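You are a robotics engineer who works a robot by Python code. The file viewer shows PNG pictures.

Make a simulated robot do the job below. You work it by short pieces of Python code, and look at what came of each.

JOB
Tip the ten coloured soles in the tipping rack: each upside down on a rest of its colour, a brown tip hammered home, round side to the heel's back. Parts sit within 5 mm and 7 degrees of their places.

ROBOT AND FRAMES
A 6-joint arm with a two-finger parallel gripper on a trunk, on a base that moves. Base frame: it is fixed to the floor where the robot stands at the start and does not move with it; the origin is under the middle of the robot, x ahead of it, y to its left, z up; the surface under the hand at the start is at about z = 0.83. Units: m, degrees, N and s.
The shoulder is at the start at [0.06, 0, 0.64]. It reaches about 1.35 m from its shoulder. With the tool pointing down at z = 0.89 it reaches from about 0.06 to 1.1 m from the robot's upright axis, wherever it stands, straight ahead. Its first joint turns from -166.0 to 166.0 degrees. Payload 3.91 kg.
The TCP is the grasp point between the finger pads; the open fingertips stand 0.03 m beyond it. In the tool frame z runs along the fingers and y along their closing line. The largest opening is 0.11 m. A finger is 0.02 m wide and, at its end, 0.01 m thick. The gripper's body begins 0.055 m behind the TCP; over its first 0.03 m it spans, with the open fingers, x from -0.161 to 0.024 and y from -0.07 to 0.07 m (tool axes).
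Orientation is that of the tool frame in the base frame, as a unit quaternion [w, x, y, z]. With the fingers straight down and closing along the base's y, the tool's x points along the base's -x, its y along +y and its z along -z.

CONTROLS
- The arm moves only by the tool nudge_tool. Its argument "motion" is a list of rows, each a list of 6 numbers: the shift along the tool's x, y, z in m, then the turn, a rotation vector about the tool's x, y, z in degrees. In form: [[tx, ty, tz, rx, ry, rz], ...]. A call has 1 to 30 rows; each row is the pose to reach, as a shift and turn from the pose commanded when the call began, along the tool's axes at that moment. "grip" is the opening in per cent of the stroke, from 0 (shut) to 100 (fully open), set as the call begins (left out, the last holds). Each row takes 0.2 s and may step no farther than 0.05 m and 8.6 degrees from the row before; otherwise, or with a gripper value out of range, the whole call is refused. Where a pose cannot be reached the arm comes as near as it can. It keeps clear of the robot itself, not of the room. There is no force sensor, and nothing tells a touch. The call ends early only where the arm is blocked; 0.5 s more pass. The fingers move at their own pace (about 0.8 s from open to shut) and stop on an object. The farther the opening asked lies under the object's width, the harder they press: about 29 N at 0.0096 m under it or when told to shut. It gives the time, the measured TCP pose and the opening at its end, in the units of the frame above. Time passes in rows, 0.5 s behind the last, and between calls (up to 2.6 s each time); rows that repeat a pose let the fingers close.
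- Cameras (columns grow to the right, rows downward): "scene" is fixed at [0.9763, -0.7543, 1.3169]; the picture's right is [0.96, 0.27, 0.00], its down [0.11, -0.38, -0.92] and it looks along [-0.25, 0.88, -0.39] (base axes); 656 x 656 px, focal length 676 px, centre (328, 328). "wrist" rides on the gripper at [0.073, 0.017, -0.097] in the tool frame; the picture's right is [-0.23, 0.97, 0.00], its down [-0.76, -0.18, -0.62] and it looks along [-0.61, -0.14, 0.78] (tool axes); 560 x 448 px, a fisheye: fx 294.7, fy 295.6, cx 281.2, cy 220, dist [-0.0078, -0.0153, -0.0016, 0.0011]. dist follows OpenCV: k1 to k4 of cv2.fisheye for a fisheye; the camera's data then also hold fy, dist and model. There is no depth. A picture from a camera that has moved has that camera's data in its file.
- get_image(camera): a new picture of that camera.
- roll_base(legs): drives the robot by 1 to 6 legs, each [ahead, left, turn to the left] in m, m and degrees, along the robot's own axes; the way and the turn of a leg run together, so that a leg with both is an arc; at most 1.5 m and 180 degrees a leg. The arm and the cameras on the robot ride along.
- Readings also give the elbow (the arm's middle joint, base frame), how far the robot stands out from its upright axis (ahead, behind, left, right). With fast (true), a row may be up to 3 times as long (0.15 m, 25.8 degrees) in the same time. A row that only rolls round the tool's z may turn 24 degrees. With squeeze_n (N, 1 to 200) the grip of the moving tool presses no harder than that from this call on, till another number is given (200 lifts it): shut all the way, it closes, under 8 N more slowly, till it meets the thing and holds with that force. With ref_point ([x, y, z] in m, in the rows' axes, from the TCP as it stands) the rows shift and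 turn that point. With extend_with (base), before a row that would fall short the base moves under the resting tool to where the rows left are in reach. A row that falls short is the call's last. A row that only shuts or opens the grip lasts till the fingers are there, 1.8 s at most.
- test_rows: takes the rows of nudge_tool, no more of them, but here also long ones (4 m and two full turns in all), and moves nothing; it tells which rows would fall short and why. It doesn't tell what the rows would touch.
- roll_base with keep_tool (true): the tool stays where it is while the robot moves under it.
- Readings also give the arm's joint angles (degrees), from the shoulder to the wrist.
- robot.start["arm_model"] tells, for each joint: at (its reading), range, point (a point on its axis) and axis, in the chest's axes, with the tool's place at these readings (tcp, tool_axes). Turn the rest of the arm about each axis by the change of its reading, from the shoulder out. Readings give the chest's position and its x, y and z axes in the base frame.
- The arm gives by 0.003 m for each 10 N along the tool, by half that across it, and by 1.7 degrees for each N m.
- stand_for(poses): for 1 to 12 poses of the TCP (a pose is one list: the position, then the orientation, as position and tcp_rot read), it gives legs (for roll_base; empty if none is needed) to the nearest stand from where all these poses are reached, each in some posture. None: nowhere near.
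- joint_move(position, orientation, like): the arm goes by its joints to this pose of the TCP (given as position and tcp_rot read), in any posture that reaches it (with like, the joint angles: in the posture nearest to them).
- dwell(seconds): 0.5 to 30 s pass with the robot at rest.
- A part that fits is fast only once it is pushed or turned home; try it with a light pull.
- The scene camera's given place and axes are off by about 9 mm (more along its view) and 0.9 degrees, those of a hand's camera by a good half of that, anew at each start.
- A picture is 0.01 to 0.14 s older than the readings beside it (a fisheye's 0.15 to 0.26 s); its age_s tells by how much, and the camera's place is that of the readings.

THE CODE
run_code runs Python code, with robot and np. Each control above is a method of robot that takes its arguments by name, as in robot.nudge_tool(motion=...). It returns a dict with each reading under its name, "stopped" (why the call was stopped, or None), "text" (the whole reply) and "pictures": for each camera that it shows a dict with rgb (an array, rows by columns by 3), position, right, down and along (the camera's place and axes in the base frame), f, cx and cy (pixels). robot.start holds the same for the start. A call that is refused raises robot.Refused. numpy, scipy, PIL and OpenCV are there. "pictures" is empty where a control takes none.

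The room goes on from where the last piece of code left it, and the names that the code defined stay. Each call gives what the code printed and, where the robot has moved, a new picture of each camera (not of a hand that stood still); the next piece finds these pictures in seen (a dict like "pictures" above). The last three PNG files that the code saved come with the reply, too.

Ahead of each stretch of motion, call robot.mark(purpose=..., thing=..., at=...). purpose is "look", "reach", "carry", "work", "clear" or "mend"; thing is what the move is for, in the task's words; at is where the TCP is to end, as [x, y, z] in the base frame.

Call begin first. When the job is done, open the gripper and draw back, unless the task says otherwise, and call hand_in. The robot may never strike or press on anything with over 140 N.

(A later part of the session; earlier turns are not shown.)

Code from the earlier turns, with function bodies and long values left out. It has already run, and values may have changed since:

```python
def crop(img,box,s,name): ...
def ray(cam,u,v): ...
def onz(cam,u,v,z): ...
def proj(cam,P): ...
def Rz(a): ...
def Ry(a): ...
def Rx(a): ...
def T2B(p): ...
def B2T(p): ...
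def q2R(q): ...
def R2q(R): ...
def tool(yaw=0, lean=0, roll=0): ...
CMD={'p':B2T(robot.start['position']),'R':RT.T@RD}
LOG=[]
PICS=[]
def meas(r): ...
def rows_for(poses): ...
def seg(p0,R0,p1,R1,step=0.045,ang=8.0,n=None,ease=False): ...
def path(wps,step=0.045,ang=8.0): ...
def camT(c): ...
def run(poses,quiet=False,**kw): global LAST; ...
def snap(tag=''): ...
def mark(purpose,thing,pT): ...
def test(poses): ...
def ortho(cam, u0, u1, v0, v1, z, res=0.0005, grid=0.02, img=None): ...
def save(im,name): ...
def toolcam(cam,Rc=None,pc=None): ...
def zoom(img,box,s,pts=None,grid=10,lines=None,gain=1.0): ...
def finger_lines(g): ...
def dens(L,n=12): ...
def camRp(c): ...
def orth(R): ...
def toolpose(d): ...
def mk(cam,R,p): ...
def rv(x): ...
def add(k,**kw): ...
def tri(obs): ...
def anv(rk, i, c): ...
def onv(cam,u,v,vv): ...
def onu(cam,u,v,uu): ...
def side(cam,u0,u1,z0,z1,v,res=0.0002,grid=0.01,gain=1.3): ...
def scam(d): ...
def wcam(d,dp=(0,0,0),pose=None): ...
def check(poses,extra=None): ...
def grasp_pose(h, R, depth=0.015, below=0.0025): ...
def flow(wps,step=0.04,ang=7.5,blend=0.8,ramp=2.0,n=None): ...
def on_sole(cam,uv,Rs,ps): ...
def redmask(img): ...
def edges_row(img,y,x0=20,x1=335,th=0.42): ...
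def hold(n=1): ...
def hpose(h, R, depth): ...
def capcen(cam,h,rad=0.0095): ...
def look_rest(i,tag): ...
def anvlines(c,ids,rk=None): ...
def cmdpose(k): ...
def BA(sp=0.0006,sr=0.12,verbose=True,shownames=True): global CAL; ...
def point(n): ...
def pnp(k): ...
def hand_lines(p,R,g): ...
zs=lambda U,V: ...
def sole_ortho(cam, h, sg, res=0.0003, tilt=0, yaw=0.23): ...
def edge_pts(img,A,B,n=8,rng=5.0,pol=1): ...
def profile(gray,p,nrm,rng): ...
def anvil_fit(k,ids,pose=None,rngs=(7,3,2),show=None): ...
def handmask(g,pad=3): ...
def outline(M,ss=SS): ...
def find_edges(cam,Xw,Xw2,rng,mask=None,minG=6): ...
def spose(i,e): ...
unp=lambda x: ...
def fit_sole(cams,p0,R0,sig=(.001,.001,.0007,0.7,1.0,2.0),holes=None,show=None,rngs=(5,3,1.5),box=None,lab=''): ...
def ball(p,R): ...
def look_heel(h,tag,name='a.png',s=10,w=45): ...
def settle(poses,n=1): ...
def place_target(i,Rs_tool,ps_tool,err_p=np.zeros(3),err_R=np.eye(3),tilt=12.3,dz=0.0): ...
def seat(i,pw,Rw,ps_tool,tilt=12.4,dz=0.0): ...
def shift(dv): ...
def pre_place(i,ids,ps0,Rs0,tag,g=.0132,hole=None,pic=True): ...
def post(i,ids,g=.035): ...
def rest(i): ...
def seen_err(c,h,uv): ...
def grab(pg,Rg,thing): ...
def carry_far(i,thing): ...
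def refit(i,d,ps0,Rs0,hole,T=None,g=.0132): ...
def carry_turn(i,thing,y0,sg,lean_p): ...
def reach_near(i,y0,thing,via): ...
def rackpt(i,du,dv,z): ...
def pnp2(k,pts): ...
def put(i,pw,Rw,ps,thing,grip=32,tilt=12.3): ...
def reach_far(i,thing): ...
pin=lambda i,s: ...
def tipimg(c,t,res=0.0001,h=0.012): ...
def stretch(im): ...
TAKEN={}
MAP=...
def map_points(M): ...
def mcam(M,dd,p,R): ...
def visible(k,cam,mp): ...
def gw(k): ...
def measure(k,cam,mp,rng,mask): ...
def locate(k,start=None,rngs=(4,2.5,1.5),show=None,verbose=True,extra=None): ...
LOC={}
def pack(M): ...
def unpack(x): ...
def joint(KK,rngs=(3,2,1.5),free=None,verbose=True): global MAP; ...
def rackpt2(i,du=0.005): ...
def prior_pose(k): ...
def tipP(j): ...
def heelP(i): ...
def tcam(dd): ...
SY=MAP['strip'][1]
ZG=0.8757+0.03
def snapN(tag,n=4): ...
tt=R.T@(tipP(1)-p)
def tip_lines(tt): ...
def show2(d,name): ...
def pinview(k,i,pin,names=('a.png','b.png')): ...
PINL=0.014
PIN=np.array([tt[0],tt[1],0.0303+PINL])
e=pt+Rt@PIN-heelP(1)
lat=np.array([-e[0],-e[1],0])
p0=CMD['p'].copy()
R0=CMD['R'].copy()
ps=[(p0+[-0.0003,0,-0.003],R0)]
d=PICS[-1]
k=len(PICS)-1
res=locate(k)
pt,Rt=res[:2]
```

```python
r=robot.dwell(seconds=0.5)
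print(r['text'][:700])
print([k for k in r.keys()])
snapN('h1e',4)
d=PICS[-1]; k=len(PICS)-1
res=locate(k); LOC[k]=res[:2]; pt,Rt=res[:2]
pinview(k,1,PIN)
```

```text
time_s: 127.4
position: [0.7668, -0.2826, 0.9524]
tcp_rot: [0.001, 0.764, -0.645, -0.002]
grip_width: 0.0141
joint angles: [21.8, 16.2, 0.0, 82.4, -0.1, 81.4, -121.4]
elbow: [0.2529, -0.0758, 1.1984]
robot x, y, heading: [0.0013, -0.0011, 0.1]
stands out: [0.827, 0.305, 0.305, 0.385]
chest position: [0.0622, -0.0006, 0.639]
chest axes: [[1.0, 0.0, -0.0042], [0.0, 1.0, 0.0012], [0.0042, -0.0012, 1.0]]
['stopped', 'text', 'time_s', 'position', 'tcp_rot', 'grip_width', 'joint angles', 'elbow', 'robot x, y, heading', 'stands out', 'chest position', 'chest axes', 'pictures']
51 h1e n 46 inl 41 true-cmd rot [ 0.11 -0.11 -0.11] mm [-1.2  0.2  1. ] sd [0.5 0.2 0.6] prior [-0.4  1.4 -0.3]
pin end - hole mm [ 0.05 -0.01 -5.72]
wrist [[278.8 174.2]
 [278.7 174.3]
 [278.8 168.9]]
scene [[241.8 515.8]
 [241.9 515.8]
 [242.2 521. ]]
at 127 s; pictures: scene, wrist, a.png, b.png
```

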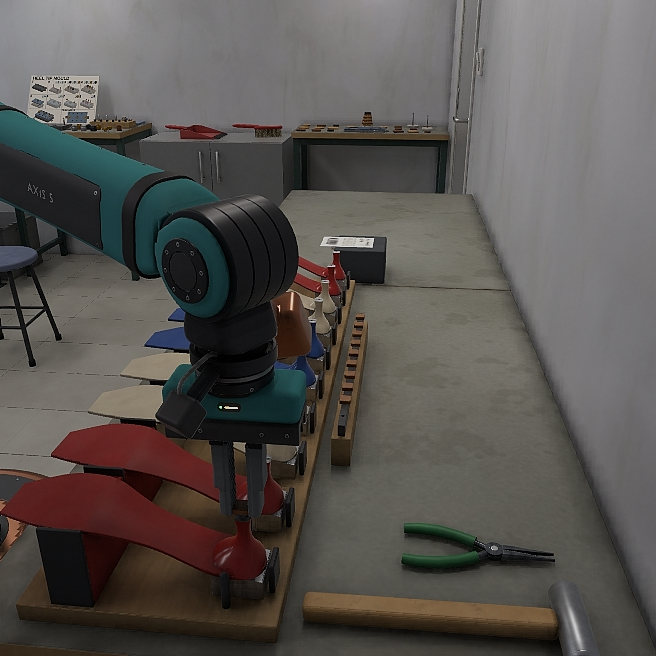

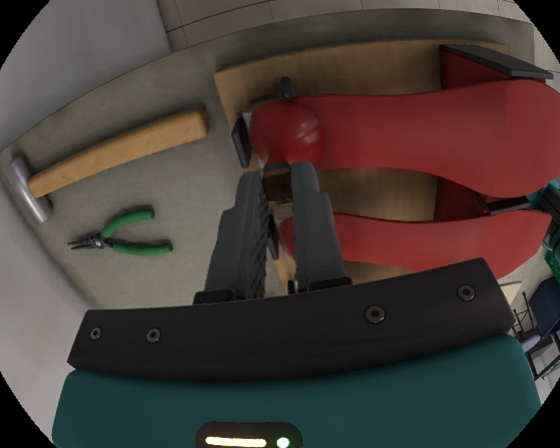

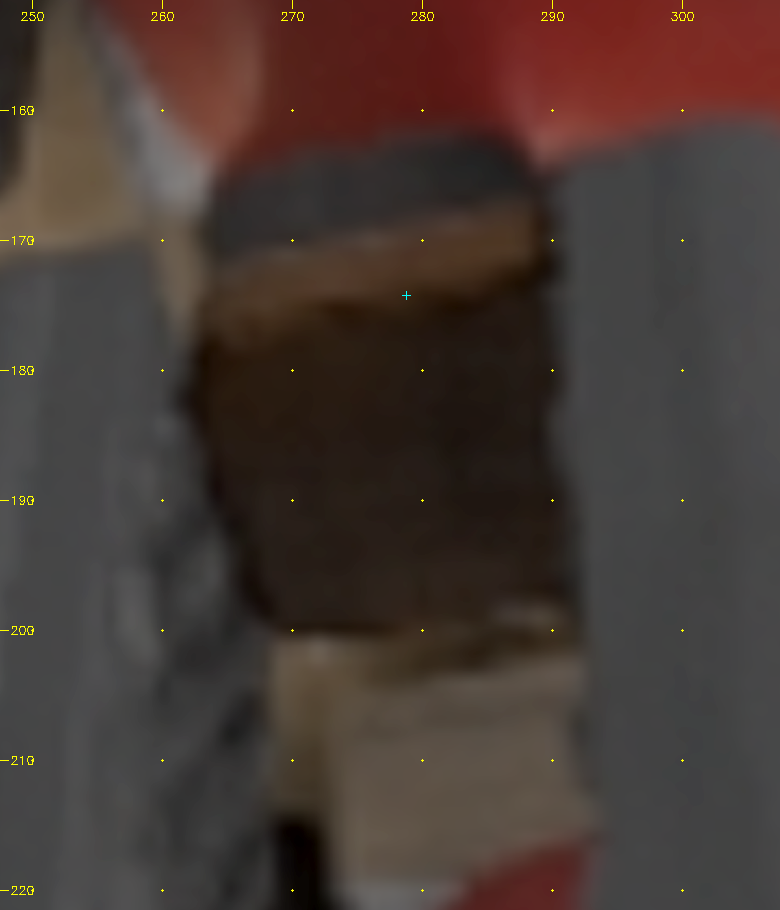

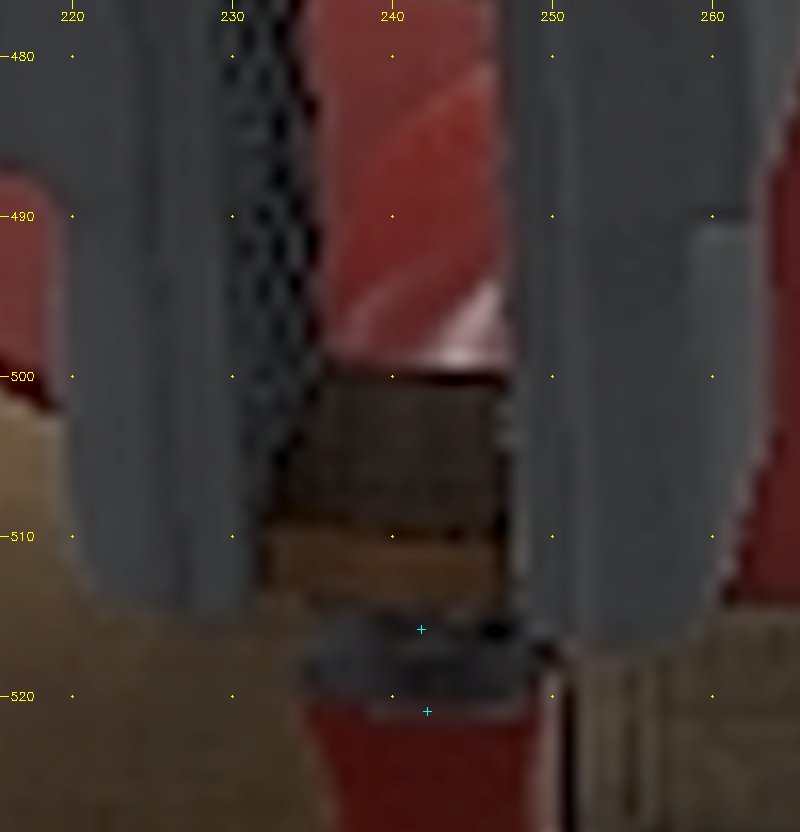

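```python
p0=CMD['p'].copy(); R0=CMD['R'].copy()
mark('work','brown tip',p0-[0,0,0.004])
ps=[(p0+[0,0,-0.004],R0)]
r=run(settle(ps,3)); snapN('h1f',4)
d=PICS[-1]; k=len(PICS)-1
res=locate(k); LOC[k]=res[:2]; pt,Rt=res[:2]
pinview(k,1,PIN)
```

```text
t 128.4 n 4 p [ 0.711  -0.4054  0.9481] err mm [-0.9 -0.5 -1.1] rot [-0.14  0.34 -0.14] g 0.0141 j [21.8, 16.3, 0.0, 82.7, -0.2, 81.0, -121.4] STOP None
52 h1f n 41 inl 38 true-cmd rot [ 0.07 -0.08 -0.13] mm [-1.2 -0.1  1. ] sd [0.6 0.2 0.6] prior [ 0.1  0.4 -0.8]
pin end - hole mm [ 0.08 -0.39 -9.75]
wrist [[279.  178.8]
 [278.7 178.2]
 [278.8 168.9]]
scene [[241.8 515.8]
 [241.8 516.1]
 [242.4 524.9]]
at 128 s; pictures: scene, wrist, a.png, b.png
```

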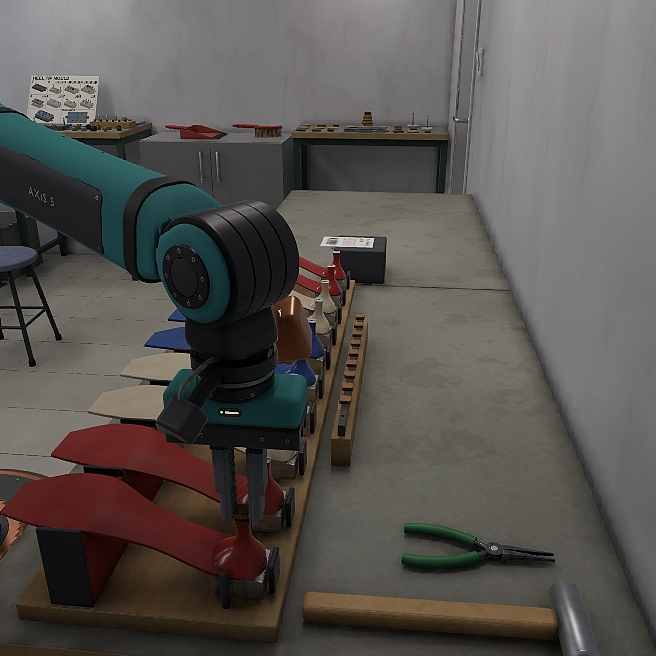

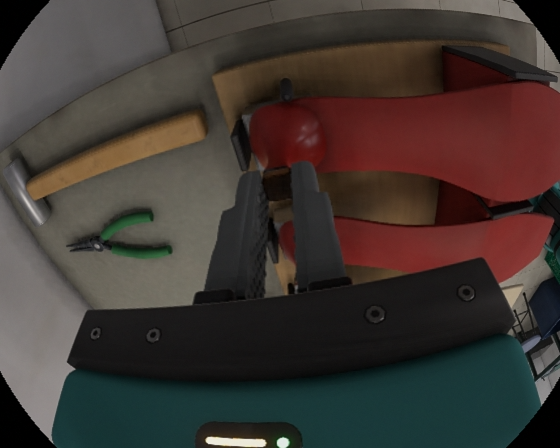

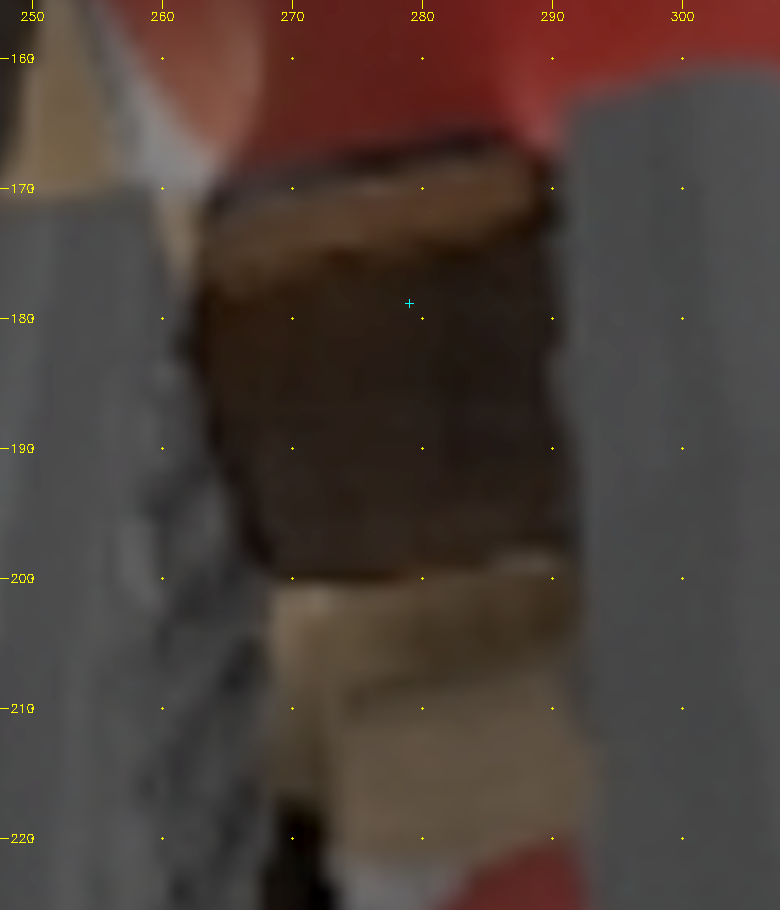

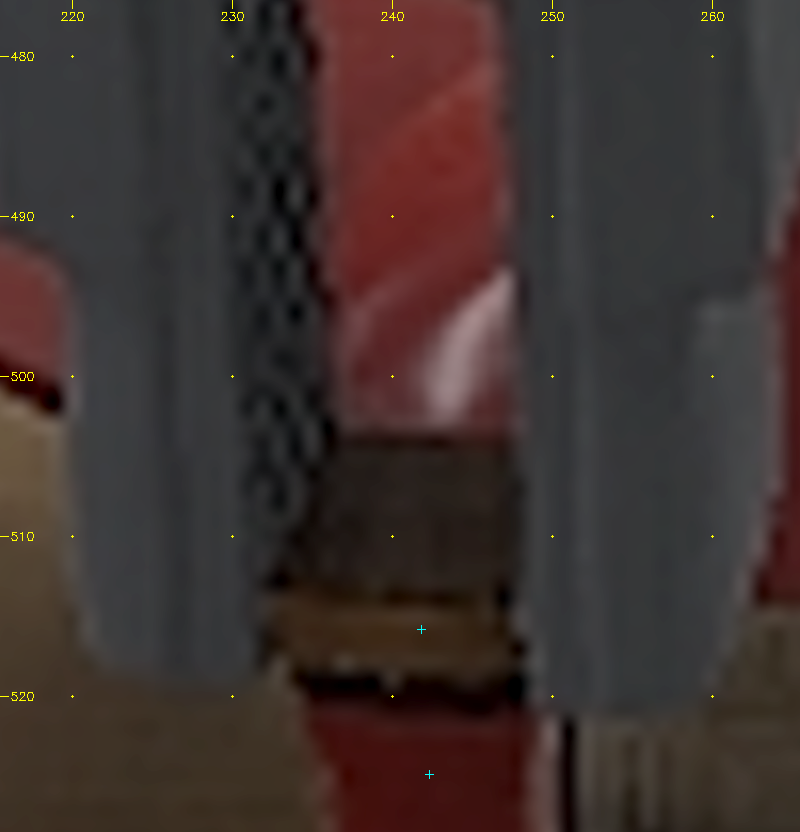

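```python
def to_tip(j,yaw,dz=0.016,bias=(0,0,0)):
    p0=CMD['p'].copy(); R0=CMD['R'].copy()
    Rg=tool(SY+yaw); t=tipP(j); g=np.array([t[0],t[1],ZG])+np.array(bias)
    dang=np.degrees(np.linalg.norm(rv(R0.T@Rg))) if False else None
    from scipy.spatial.transform import Rotation as Ro
    y0=np.degrees(np.arctan2(-R0[1,0],-R0[0,0])); y1=SY+yaw
    a=np.array([p0[0],p0[1],0.974])
    b=np.array([g[0],g[1],0.968])
    m=(a+b)/2; m[2]=0.982
    wps=[(a,R0,1.5),(m,tool((y0+y1)/2)),(b,tool(y1-0.05*(y1-y0))),(g+[0,0,dz],Rg,1.3)]
    return wps,g,y0
wps,g,y0=to_tip(2,90)
ps=flow(wps,step=0.045)
print(y0,len(ps)); 
for p,R in ps: print(np.round(p,4))
```

```text
90.44989166923926 11
[ 0.7126 -0.4016  0.9544]
[ 0.7158 -0.3876  0.9675]
[ 0.7233 -0.3544  0.9759]
[ 0.7327 -0.3129  0.9789]
[ 0.7424 -0.2703  0.98  ]
[ 0.752  -0.2276  0.9783]
[ 0.7616 -0.1853  0.9745]
[ 0.7703 -0.1469  0.9675]
[ 0.7757 -0.1231  0.9503]
[ 0.7772 -0.1167  0.9294]
[ 0.7774 -0.1157  0.9217]
at 128 s; pictures: none, as the robot has not moved
```

```python
def release(n=1):
    mark('clear','brown tip',CMD['p']+[0,0,0.02])
    return run(hold(1),grip=24)
def go_tip(j,yaw,tag=None):
    wps,g,y0=to_tip(j,yaw)
    ps=flow(wps,step=0.045,ang=12.5,blend=0.5)
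    check(ps)
    mark('reach','brown tip',g)
    r=run(settle(ps,2),fast=True)
    snapN('t%da'%j,3)
    k=len(PICS)-1
    res=locate(k); LOC[k]=res[:2]
    return k
def tipview(k,j,name='a.png'):
    d=PICS[k]; pt,Rt=LOC[k]
    wc=mcam(MAP,d,pt,Rt); t=tipP(j)
    h=0.00725; Rs=Rz(SY)
    L=[np.array([t+Rs@np.array([a*h,b*h,0]) for a,b in ((1,1),(1,-1),(-1,-1),(-1,1),(1,1))])]
    q=proj(wc,t[None]); u,v=q[0]
    print('tip in tool mm',np.round(Rt.T@(t-pt)*1e3,2))
    im=zoom(d['w']['rgb'],(int(u)-40,int(v)-30,int(u)+40,int(v)+40),11,pts=np.vstack([q,proj(wc,L[0])]),gain=1.6)
    save(im,name)
release()
k=go_tip(2,90)
tipview(k,2)
def heelview(k,i,name='b.png'):
    d=PICS[k]; c=scam(d); h=heelP(i)
    q=proj(c,np.array([h])); u,v=q[0]
    save(zoom(d['s']['rgb'],(int(u)-22,int(v)-24,int(u)+22,int(v)+18),18,pts=q,gain=1.5),name)
heelview(k,1)
```

```text
t 129.1 n 1 p [ 0.7104 -0.4058  0.9479] err mm [-1.4 -0.9 -1.3] rot [ 0.15 -0.17 -0.14] g 0.0272 j [22.0, 16.1, 0.0, 82.9, 0.2, 80.6, -121.6] STOP None
rows 11 hand max u 0.848  min z 0.972
t 132.5 n 13 p [ 0.7771 -0.1158  0.9216] err mm [-0.3 -0.1 -0.1] rot [ 0.06 -0.25  0.03] g 0.0272 j [-0.9, 12.8, 0.0, 90.2, 0.0, 76.5, -98.6] STOP None
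53 t2a n 97 inl 68 true-cmd rot [ 0.02 -0.19 -0.05] mm [-0.4  1.4 -0.3] sd [0.2 0.3 0.5] prior [-0.   0.2 -0.3]
tip in tool mm [ 1.39 -0.23 40.33]
at 132 s; pictures: scene, wrist, a.png, b.png
```

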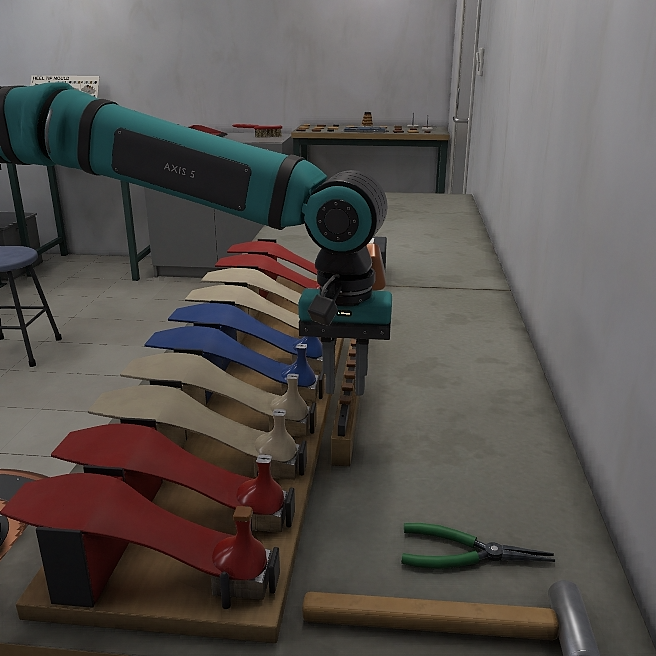

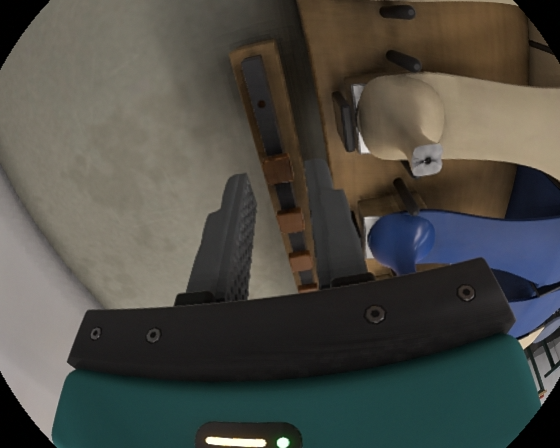

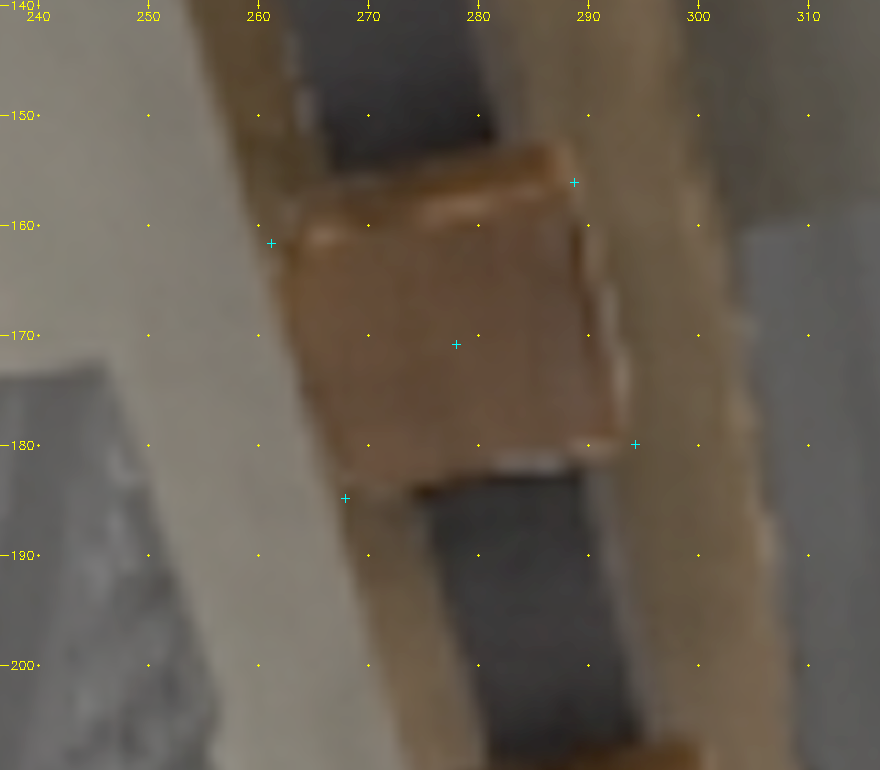

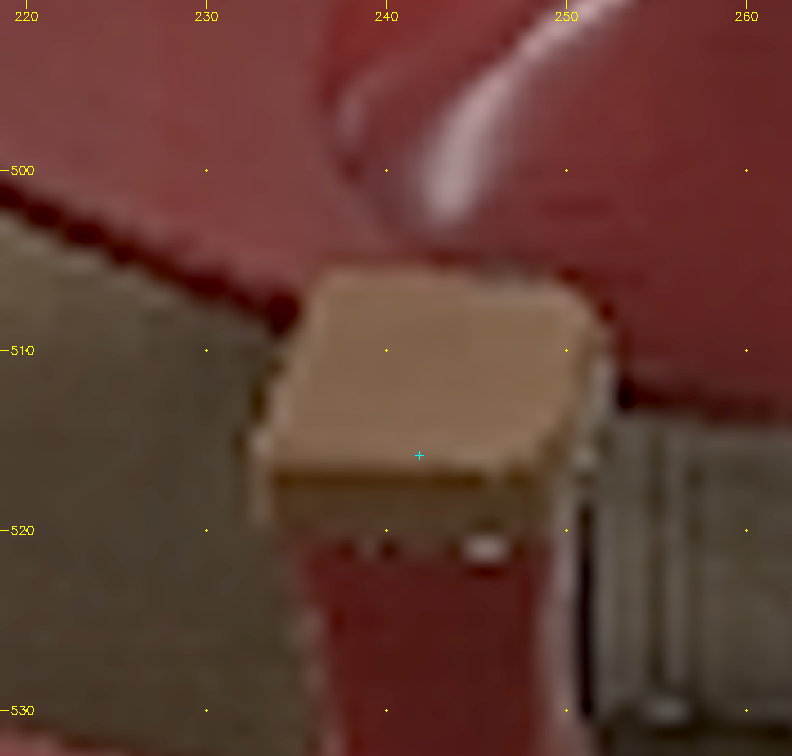

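```python
snapN('t2a_',8)
for kk in (47,52,len(PICS)-1):
    g=PICS[kk]['s']['rgb'].astype(float)
    print(kk)
    r0,r1=(482,526) if kk==47 else (498,526)
    for r_ in range(r0,r1):
        print(r_, ' | '.join('%3d %3d %3d'%tuple(g[r_,c_]) for c_ in (237,240,243,246)))
```

```text
47
482  83  30  28 |  85  32  30 |  85  32  32 |  37  34  36
483  80  29  27 |  82  30  29 |  93  37  36 |  38  34  35
484  78  30  29 |  82  34  33 |  87  31  30 |  39  33  34
485  69  34  33 |  71  35  34 |  82  36  35 |  40  34  36
486  24   7   4 |  28  10   7 |  42  15  13 |  40  37  39
487  22  16  13 |  27  20  17 |  27  16  13 |  38  38  40
488  22  17  14 |  24  18  16 |  22  16  14 |  37  37  39
489  22  17  14 |  23  18  16 |  22  18  16 |  36  36  38
490  22  17  14 |  23  18  16 |  22  18  15 |  36  37  39
491  22  17  14 |  19  15  12 |  22  17  14 |  39  39  40
492  24  19  16 |  22  17  14 |  24  19  16 |  41  41  42
493  22  15  12 |  20  14  11 |  22  16  13 |  41  40  42
494  22  14  10 |  20  14  10 |  22  16  12 |  42  42  43
495  36  25  18 |  32  22  16 |  31  22  17 |  42  42  43
496  39  24  13 |  38  24  15 |  44  33  25 |  42  42  44
497  44  27  15 |  44  27  16 |  33  20  11 |  42  41  42
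498  43  26  14 |  40  24  12 |  34  20  11 |  45  44  45
499  42  24  14 |  39  24  14 |  33  19  11 |  47  44  45
500  50  27  20 |  28  15   8 |  19   2   0 |  48  42  44
501  70  37  34 |  43  33  30 | 132 110 109 |  48  38  40
502  68  31  30 |  32  24  24 | 114  89  90 |  52  36  37
503  70  31  30 |  44  37  38 |  76  46  48 |  49  24  24
504  72  31  30 |  45  38  39 |  58  24  25 |  42  11  11
505  72  31  30 |  46  38  40 |  50  12  12 |  46  20  20
506  74  33  32 |  52  44  44 |  68  28  28 |  46  32  33
507  59  22  21 |  58  48  48 |  70  33  31 |  43  38  39
508  32   4   2 |  65  52  53 |  62  32  32 |  16  14  15
509  20   0   0 |  23  11  11 |  47  29  28 |  15  14  14
510  11   1   0 |  30  21  22 |  10   1   2 |   2   0   2
511  89  84  84 |  77  74  75 |  85  82  82 |  84  83  84
512  68  66  68 |  66  65  67 |  72  71  72 |  65  64  65
513  74  72  75 |  64  64  65 |  74  72  73 |  80  79  80
514  62  61  64 | 106 106 106 | 114 112 113 |  91  90  91
515  62  60  63 |   0   0   0 |   0   0   0 |  16  15  16
516  76  74  77 |  50  50  50 |  71  71  71 |  16  14  16
517  77  74  77 |  81  80  80 |  71  73  74 |  92  92  93
518  74  73  75 |  73  71  72 |  65  66  67 |  78  76  78
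519  78  76  78 |  70  67  68 |  80  79  81 |  75  72  74
520  92  82  83 |  87  78  80 |  81  76  77 |  98  90  92
521  24   0   0 |  48  27  27 |  58  42  42 |  48  29  29
522  43   7   6 |  36   4   4 |  30   2   2 |  34   4   4
523  48   8   6 |  46   8   7 |  41   7   6 |  42   8   6
524  49   8   7 |  46   7   6 |  44   8   7 |  42   8   6
525  47   6   5 |  46   7   6 |  43   8   6 |  42   8   6
52
498  67  37  38 |  65  21  22 |  94  64  65 |  88  59  61
499  64  36  37 |  63  22  23 | 108  80  82 |  84  56  57
500  55  31  31 |  64  26  27 | 116  91  92 |  76  47  48
501  52  31  31 |  62  27  28 | 123  97 100 |  66  35  36
502  49  32  32 |  60  29  30 | 106  79  82 |  58  25  25
503  42  30  29 |  58  34  33 |  77  54  54 |  56  27  26
504  20  12  11 |  20   8   6 |  21   7   5 |  34  14  12
505  20  15  13 |  22  16  12 |  26  18  15 |  27  17  13
506  19  14  12 |  24  18  15 |  21  16  13 |  24  18  14
507  20  16  14 |  22  17  14 |  23  18  14 |  25  18  14
508  20  15  14 |  26  20  17 |  22  17  14 |  26  20  16
509  14  10   8 |  22  17  14 |  20  14  11 |  21  15  11
510  17  12  10 |  24  18  15 |  19  13  10 |  21  16  12
511  17  12  10 |  25  19  16 |  21  14  11 |  22  15  11
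512  18  12  10 |  26  20  16 |  21  16  12 |  24  18  14
513  18  10   6 |  22  15   9 |  26  18  14 |  23  16  11
514  22  11   3 |  17   6   0 |  14   4   0 |  27  18  12
515  40  26  16 |  45  30  18 |  39  26  16 |  34  24  16
516  37  22  10 |  40  23  10 |  37  22  12 |  28  16   8
517  37  22  12 |  41  25  14 |  36  22  12 |  32  20  11
518  48  38  30 |  38  26  18 |  38  26  17 |  35  24  16
519   4   0   0 |  36  27  22 |  13   4   0 |  16   8   4
520  10   0   0 |  10   1   0 |   7   0   0 |   8   0   0
521  37  13  12 |  22   4   3 |  22   5   4 |  11   0   0
522  43   9   8 |  43  14  12 |  41  13  12 |  40  14  12
523  44   7   6 |  43   8   6 |  41   8   6 |  40   8   6
524  44   7   5 |  45   7   6 |  42   8   6 |  40   7   6
525  41   5   2 |  44   8   6 |  42   8   6 |  38   7   5
54
498  76  29  30 |  72  22  22 | 101  63  64 |  99  60  61
499  72  26  26 |  70  24  24 | 115  81  82 |  96  56  58
500  75  30  29 |  69  25  26 | 123  91  92 |  87  46  47
501  82  36  35 |  68  26  28 | 129  98  99 |  78  35  35
502  82  34  33 |  65  24  25 | 114  80  81 |  69  24  24
503  81  33  32 |  68  24  24 |  84  46  47 |  67  21  20
504  81  33  30 |  78  32  30 |  68  26  25 |  64  20  20
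505  76  30  24 |  74  30  24 |  54  12   7 |  57  22  19
506 102  62  48 |  97  60  45 |  91  54  40 |  66  38  29
507  96  62  43 |  94  62  43 |  95  63  44 |  97  70  54
508  94  64  44 |  94  64  44 |  93  62  42 |  94  64  44
509  92  62  42 |  92  62  42 |  89  59  39 |  93  63  42
510  91  61  41 |  90  61  41 |  90  60  41 |  96  65  44
511  91  61  42 |  90  61  41 |  92  62  42 |  94  63  43
512  91  62  42 |  91  62  42 |  92  63  43 |  94  64  44
513  92  63  44 |  93  63  43 |  95  64  45 |  96  66  45
514  92  62  43 |  94  64  44 |  95  65  45 |  97  67  46
515  93  64  44 |  97  68  48 |  99  70  50 |  99  70  49
516  79  52  34 |  83  56  37 |  84  58  39 |  96  70  51
517  43  21   4 |  45  23   7 |  42  20   4 |  61  39  22
518  43  24  10 |  43  24  10 |  42  23  10 |  44  26  12
519  44  25  13 |  43  25  13 |  43  26  14 |  40  24  12
520  48  25  16 |  46  26  16 |  43  25  14 |  38  21  12
521  43  11   6 |  28   2   0 |  41  18  10 |  86  65  59
522  49  10   8 |  45  12   8 |  42  11   7 |  37   7   4
523  49   9   7 |  47   9   7 |  44   8   6 |  44   9   7
524  49   8   7 |  48   9   8 |  46  10   8 |  45  10   8
525  45   6   4 |  46   8   6 |  46  10   8 |  44   9   7
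at 132 s; pictures: none, as the robot has not moved
```

```python
def grasp_tip(j,k,extra=(0,0,0)):
    pt,Rt=LOC[k]; t=tipP(j)
    want=np.array([t[0],t[1],ZG])+np.array(extra)
    dlt=want-pt
    p0=CMD['p'].copy(); R0=CMD['R'].copy()
    print('move mm',np.round(dlt*1e3,2))
    assert np.abs(dlt[:2]).max()<0.005
    lat=np.array([dlt[0],dlt[1],0]); dz=np.array([0,0,dlt[2]])
    ps=[(p0+lat*0.8+dz*0.35,R0),(p0+lat+dz*0.8,R0),(p0+dlt,R0)]
    mark('reach','brown tip',want)
    run(settle(ps,1))
    run(hold(1),grip=0)
    snapN('t%dg'%j,3)
    k2=len(PICS)-1
    res=locate(k2); LOC[k2]=res[:2]
    pt,Rt=LOC[k2]
    t_=Rt.T@(t-pt); print('tip top in tool mm',np.round(t_*1e3,2))
    return k2,t_
def handview(k,t_,name='a.png'):
    d=PICS[k]; c=tcam(d); h=0.00725
    P=np.array([t_+[a*h,b*h,z] for a,b,z in ((1,1,0),(1,-1,0),(-1,-1,0),(-1,1,0),(1,0,0),(-1,0,0),(1,0,0.005),(0,0,0))])
    save(zoom(d['w']['rgb'],(248,145,312,210),13,pts=proj(c,P),gain=2.0),name)
k2,t2=grasp_tip(2,53,extra=(0.0002,0.0002,0))
handview(k2,t2)
handview(44,tt,'b.png')
```

```text
move mm [  0.57  -1.17 -15.66]
t 133.7 n 4 p [ 0.7777 -0.1158  0.9038] err mm [-0.3  1.  -2.2] rot [ 0.06 -0.25  0.03] g 0.0272 j [-0.9, 13.1, 0.0, 91.5, 0.0, 74.9, -98.7] STOP None
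t 134.2 n 1 p [ 0.7776 -0.116   0.9035] err mm [-0.4  0.9 -2.5] rot [ 0.07 -0.09  0.03] g 0.0137 j [-0.9, 13.2, 0.0, 91.5, 0.0, 75.0, -98.7] STOP None
55 t2g n 53 inl 43 true-cmd rot [-0.12 -0.02  0.02] mm [-0.1  0.5 -1.4] sd [0.2 0.2 0.4] prior [ 0.3  1.3 -1.3]
tip top in tool mm [-0.68  0.47 23.64]
at 134 s; pictures: scene, wrist, a.png, b.png
```

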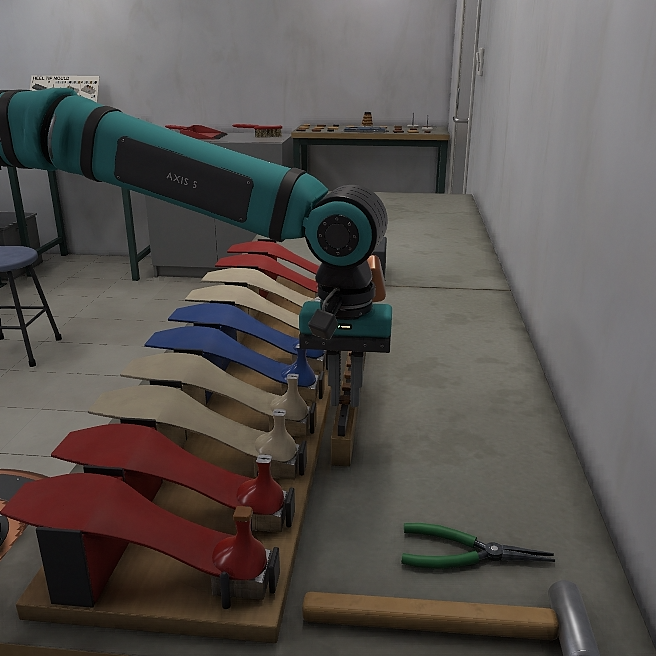

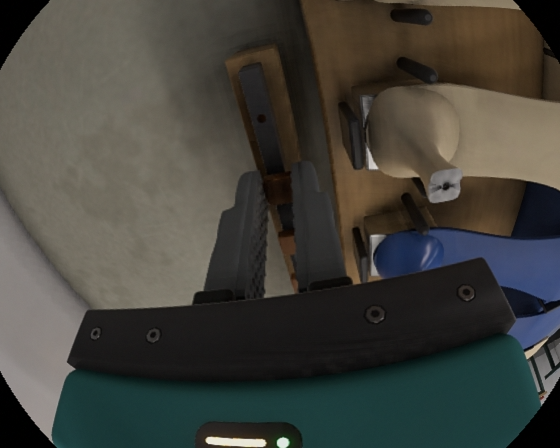

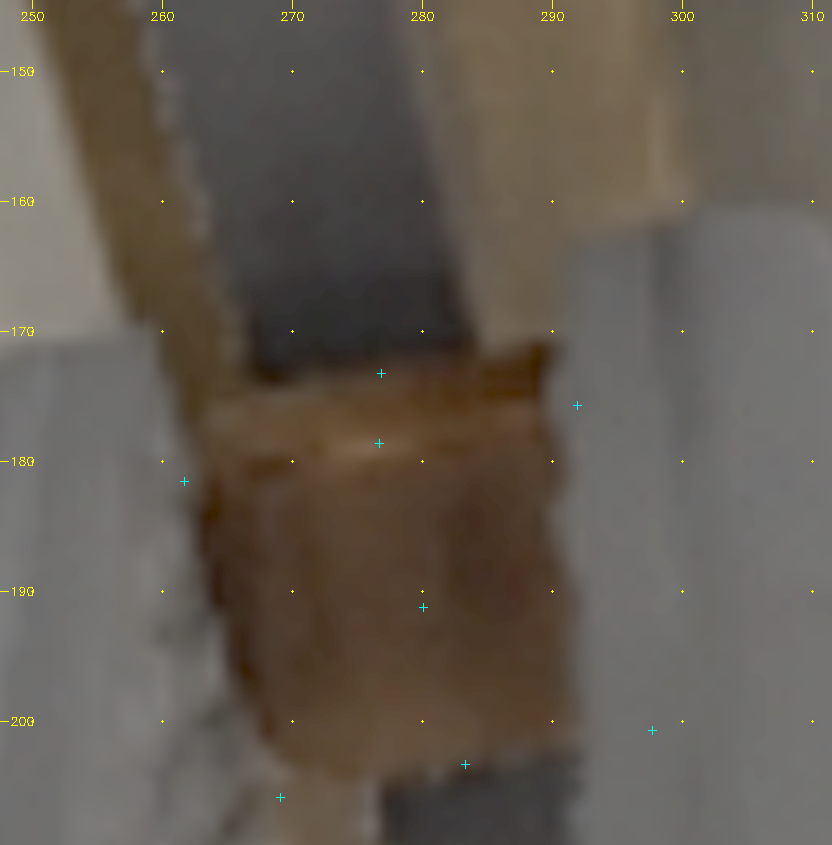

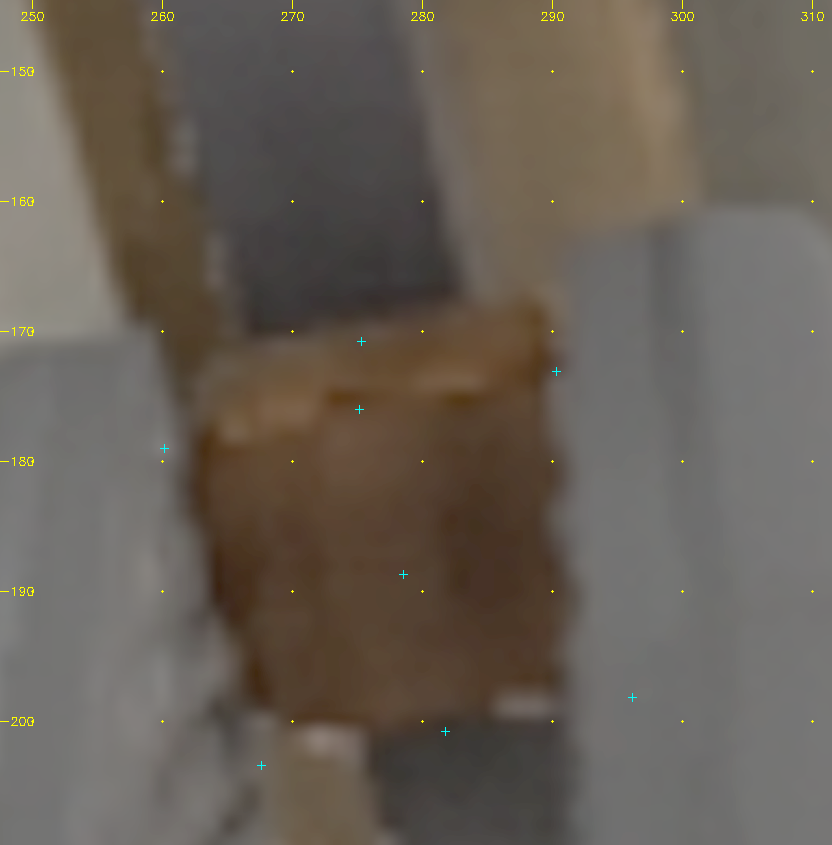

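```python
from scipy.ndimage import map_coordinates, gaussian_filter1d
TH=0.005; HW=0.00725
def inhand(k,z,verbose=True):
    d=PICS[k]; c=tcam(d); g=d['w']['rgb'].astype(float)
    f=(g[...,0]-g[...,2])/(g[...,0]+g[...,2]+10)
    out=[]
    for x0,zz,sg,ys in ((HW,z+TH,-1,np.linspace(-0.002,0.0025,7)),(-HW,z,1,np.linspace(-0.001,0.003,7))):
        xs=np.linspace(-0.004,0.004,81)
        prof=np.zeros(len(xs))
        for y in ys:
            q=proj(c,np.array([[x0+x,y,zz] for x in xs]))
            prof+=map_coordinates(f,[q[:,1],q[:,0]],order=1)/len(ys)
        gr=gaussian_filter1d(prof,4,order=1,mode='nearest')*sg
        out.append(xs[np.argmax(gr)])
    if verbose: print('edges x mm',np.round(np.array(out)*1e3,2))
    return np.mean(out)
print(inhand(44,0.0246),inhand(55,t2[2]))
def carry_tip(j,i,t_,yaw_place,clear=0.008):
    TAKEN[j]=len(PICS)
    pin=np.array([t_[0],-0.0001,t_[2]+0.0197])
    p0=CMD['p'].copy(); R0=CMD['R'].copy()
    y0=np.degrees(np.arctan2(-R0[1,0],-R0[0,0]))
    y1=yaw_place+MAP['soles'][i-1,2]; R1=tool(y1)
    h=heelP(i); tgt=h+[0,0,clear]-R1@pin
    a=p0+[0,0,0.03]
    b=np.array([p0[0],p0[1],0.975]); e=np.array([tgt[0],tgt[1],0.982])
    b[:2]+=0.15*(e[:2]-b[:2])
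    wps=[(a,R0,1.6),(b,tool(y0+0.15*(y1-y0))),(e,tool(y1-0.03*(y1-y0))),(tgt,R1,1.5)]
    ps=flow(wps,step=0.045,ang=12.5,blend=0.5)
    return ps,pin,h-R1@pin
t2[0]=inhand(55,t2[2])
ps,pin,at=carry_tip(2,2,t2,90)
for p,R in ps: print(np.round(p,4),np.round(np.degrees(np.arctan2(-R[1,0],-R[0,0])),1))
```

```text
edges x mm [0.3 0.6]
edges x mm [ 0.1 -1.2]
0.0004499999999999999 -0.0005499999999999999
edges x mm [ 0.1 -1.2]
[ 0.7779 -0.1171  0.9127] 90.3
[ 0.7767 -0.1207  0.9336] 90.3
[ 0.7701 -0.1404  0.962 ] 90.2
[ 0.7586 -0.1747  0.9754] 90.1
[ 0.7452 -0.2146  0.9778] 90.1
[ 0.7317 -0.2548  0.9795] 90.0
[ 0.719  -0.2929  0.9796] 89.9
[ 0.713  -0.3106  0.9716] 89.8
[ 0.7119 -0.314   0.967 ] 89.8
at 134 s; pictures: none, as the robot has not moved
```

```python
def yaw_of(R): return np.degrees(np.arctan2(-R[1,0],-R[0,0]))
CY={'y':90.27}   # unwrapped commanded yaw
def arch(p1,y1,up0,up1,ztop,step=0.055,ang=15.0,p0=None,y0=None):
    p0=CMD['p'].copy() if p0 is None else p0
    if y0 is None:
        y0=yaw_of(CMD['R']); y0+=360*np.round((CY['y']-y0)/360)
    a=p0+[0,0,up0]; b=p1+[0,0,up1]
    D=np.linalg.norm((b-a)[:2])
    ca=np.array([a[0],a[1],ztop]); cb=np.array([b[0],b[1],ztop])
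    dirn=(cb-ca)/max(D,1e-6); rr=min(0.05,D/2)
    def q(P0,P1,P2,n=40):
        t=np.linspace(0,1,n)[:,None]; return (1-t)**2*P0+2*t*(1-t)*P1+t*t*P2
    P=np.vstack([np.linspace(p0,a,10),q(a,ca,ca+dirn*rr),np.linspace(ca+dirn*rr,cb-dirn*rr,10),q(cb-dirn*rr,cb,b),np.linspace(b,p1,10)])
    s=np.r_[0,np.cumsum(np.linalg.norm(np.diff(P,axis=0),axis=1)+1e-9)]
    L=s[-1]; sa=up0+0.004; sb=L-up1-0.002
    # speed limit along the way: slow at both ends, and where the hand turns
    S=np.linspace(0,L,600)
    x=np.clip((S-sa)/(sb-sa),0,1); w=np.clip(np.minimum(x,1-x)/0.15,0,1); Y=np.cumsum(w); Y=y0+(y1-y0)*Y/Y[-1]
    dY=np.abs(np.gradient(Y,S))
    v=np.minimum.reduce([np.full_like(S,step),np.sqrt(2*0.011*S)+0.002,np.sqrt(2*0.009*(L-S))+0.001,ang/np.maximum(dY,1e-6)])
    T=np.r_[0,np.cumsum(np.diff(S)/(0.5*(v[1:]+v[:-1])))]
    n=int(np.ceil(T[-1])); ts=np.linspace(0,T[-1],n+1)[1:]
    ss=np.interp(ts,T,S)
    return [(np.array([np.interp(x_,s,P[:,i]) for i in range(3)]),tool(np.interp(x_,S,Y))) for x_ in ss]
def carry_tip(j,i,t_,yaw_place,clear=0.008):
    pin=np.array([t_[0],-0.0001,t_[2]+0.0197])
    y1=yaw_place+MAP['soles'][i-1,2]; R1=tool(y1)
    h=heelP(i); tgt=h+[0,0,clear]-R1@pin
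    ps=arch(tgt,y1,0.022,0.0,0.982)
    return ps,pin,h-R1@pin,y1
ps,pin,at,y1=carry_tip(2,2,t2,90)
for p,R in ps: print(np.round(p,4),np.round(yaw_of(R),1))
```

```text
[ 0.778  -0.1168  0.9156] 90.3
[ 0.7779 -0.1172  0.9366] 90.3
[ 0.7747 -0.1267  0.966 ] 90.2
[ 0.7628 -0.162   0.982 ] 90.1
[ 0.7477 -0.2073  0.982 ] 90.0
[ 0.7348 -0.2456  0.982 ] 89.9
[ 0.7246 -0.2761  0.9818] 89.9
[ 0.717  -0.2986  0.9792] 89.8
[ 0.7126 -0.3117  0.9728] 89.8
[ 0.7119 -0.314   0.967 ] 89.8
at 134 s; pictures: none, as the robot has not moved
```

```python
def needfast(ps):
    from scipy.spatial.transform import Rotation as Ro
    pp,Rp=CMD['p'],CMD['R']
    for p,R in ps:
        if np.linalg.norm(p-pp)>0.0495 or np.degrees(Ro.from_matrix(Rp.T@R).magnitude())>8.5: return True
        pp,Rp=p,R
    return False
def go(ps,n=2,**kw):
    f=needfast(ps)
    if f: kw['fast']=True
    return run(settle(ps,n),**kw)
def pinview(k,i,pin,names=('a.png','b.png'),scene=True):
    d=PICS[k]; pt,Rt=LOC[k]
    e=pt+Rt@pin; h=heelP(i)
    print('pin end - hole mm',np.round((e-h)*1e3,2))
    wc=mcam(MAP,d,pt,Rt); c=scam(d)
    P=np.array([h,[e[0],e[1],h[2]],e])
    q=proj(wc,P); u,v=q[0]; print('wrist',np.round(q,1))
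    save(zoom(d['w']['rgb'],(int(u)-28,int(v)-20,int(u)+28,int(v)+46),12,pts=q[:1],gain=1.3),names[0])
    if scene:
        q=proj(c,P); u,v=q[0]; print('scene',np.round(q,1))
        save(zoom(d['s']['rgb'],(int(u)-22,int(v)-32,int(u)+22,int(v)+12),15,pts=q[[0,2]],gain=1.3),names[1])
def do_carry(j,i,t_,yaw_place):
    ps,pin,at,y1=carry_tip(j,i,t_,yaw_place)
    TAKEN[j]=len(PICS)
    mark('carry','brown tip',at)
    r=go(ps,2); CY['y']=y1
    snapN('h%da'%i,3); k=len(PICS)-1
    res=locate(k); LOC[k]=res[:2]
    pinview(k,i,pin)
    return k,pin
k,pin=do_carry(2,2,t2,90)
```

```text
t 137.4 n 12 p [ 0.7099 -0.3151  0.966 ] err mm [-1.9 -1.1 -1. ] rot [0.01 0.16 0.16] g 0.0137 j [15.7, 11.9, 0.0, 86.6, -0.2, 81.3, -114.9] STOP None
56 h2a n 81 inl 74 true-cmd rot [-0.01 -0.07  0.14] mm [-0.2 -2.2  1.6] sd [0.5 0.2 0.4] prior [-0.3 -0.3 -0.2]
pin end - hole mm [-0.15 -2.25  9.63]
wrist [[279.8 166.3]
 [279.2 162.8]
 [279.1 171.1]]
scene [[263.7 458.2]
 [263.1 459.4]
 [262.7 451.3]]
at 137 s; pictures: scene, wrist, a.png, b.png
```

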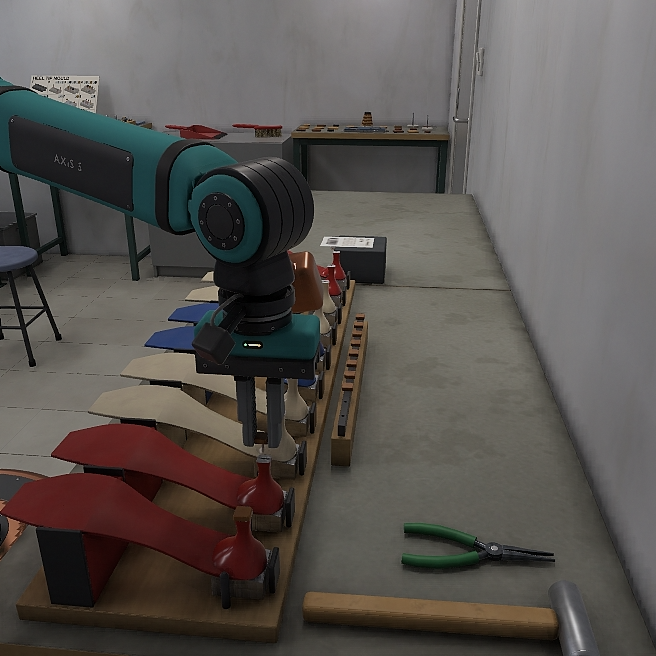

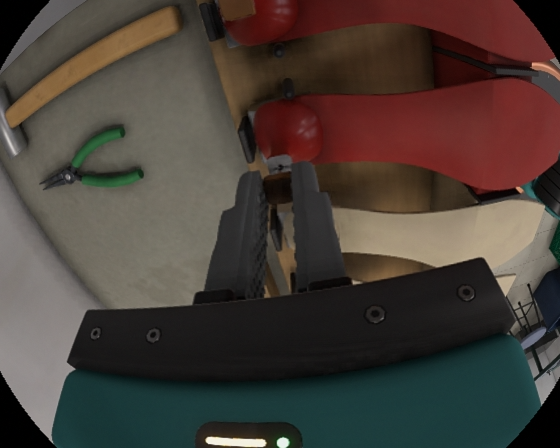

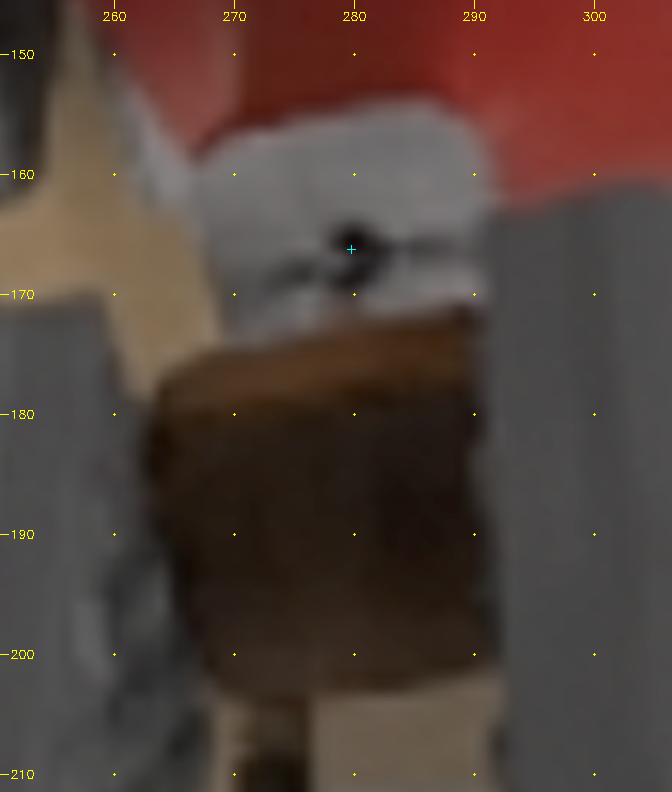

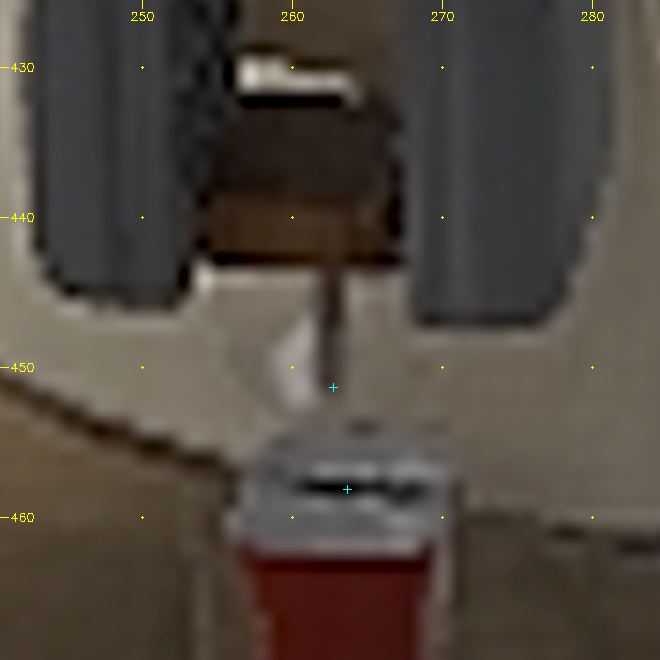

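```python
def insert(i,e,depth):
    p0=CMD['p'].copy(); R0=CMD['R'].copy()
    lat=np.array([-e[0],-e[1],0]); Z=np.array([0,0,-1.0])
    zs=[0.002,e[2]-0.003,e[2]+0.001]
    while zs[-1]<e[2]+depth-0.0045: zs.append(zs[-1]+0.004)
    zs.append(e[2]+depth)
    ps=[(p0+lat+Z*z,R0) for z in zs]
    mark('work','brown tip',ps[-1][0])
    return run(settle(ps,2))
insert(2,np.array([-0.0003,-0.0019,0.009]),0.005)
snapN('h2b',3); k=len(PICS)-1
res=locate(k); LOC[k]=res[:2]
pinview(k,2,pin)
```

```text
t 138.6 n 6 p [ 0.7117 -0.312   0.9579] err mm [-0.5  0.1  4.9] rot [-0.24  0.1  -0.09] g 0.0137 j [15.5, 11.9, 0.0, 87.6, -0.2, 80.2, -114.6] STOP None
57 h2b n 76 inl 67 true-cmd rot [-0.07 -0.43  0.03] mm [-1.2  0.1  6.3] sd [0.5 0.2 0.5] prior [-0.2  0.6  3.9]
pin end - hole mm [-0.62  1.92  0.29]
wrist [[277.2 168. ]
 [279.1 170.9]
 [279.1 171.1]]
scene [[263.7 458.2]
 [263.5 457. ]
 [263.5 456.8]]
at 139 s; pictures: scene, wrist, a.png, b.png
```

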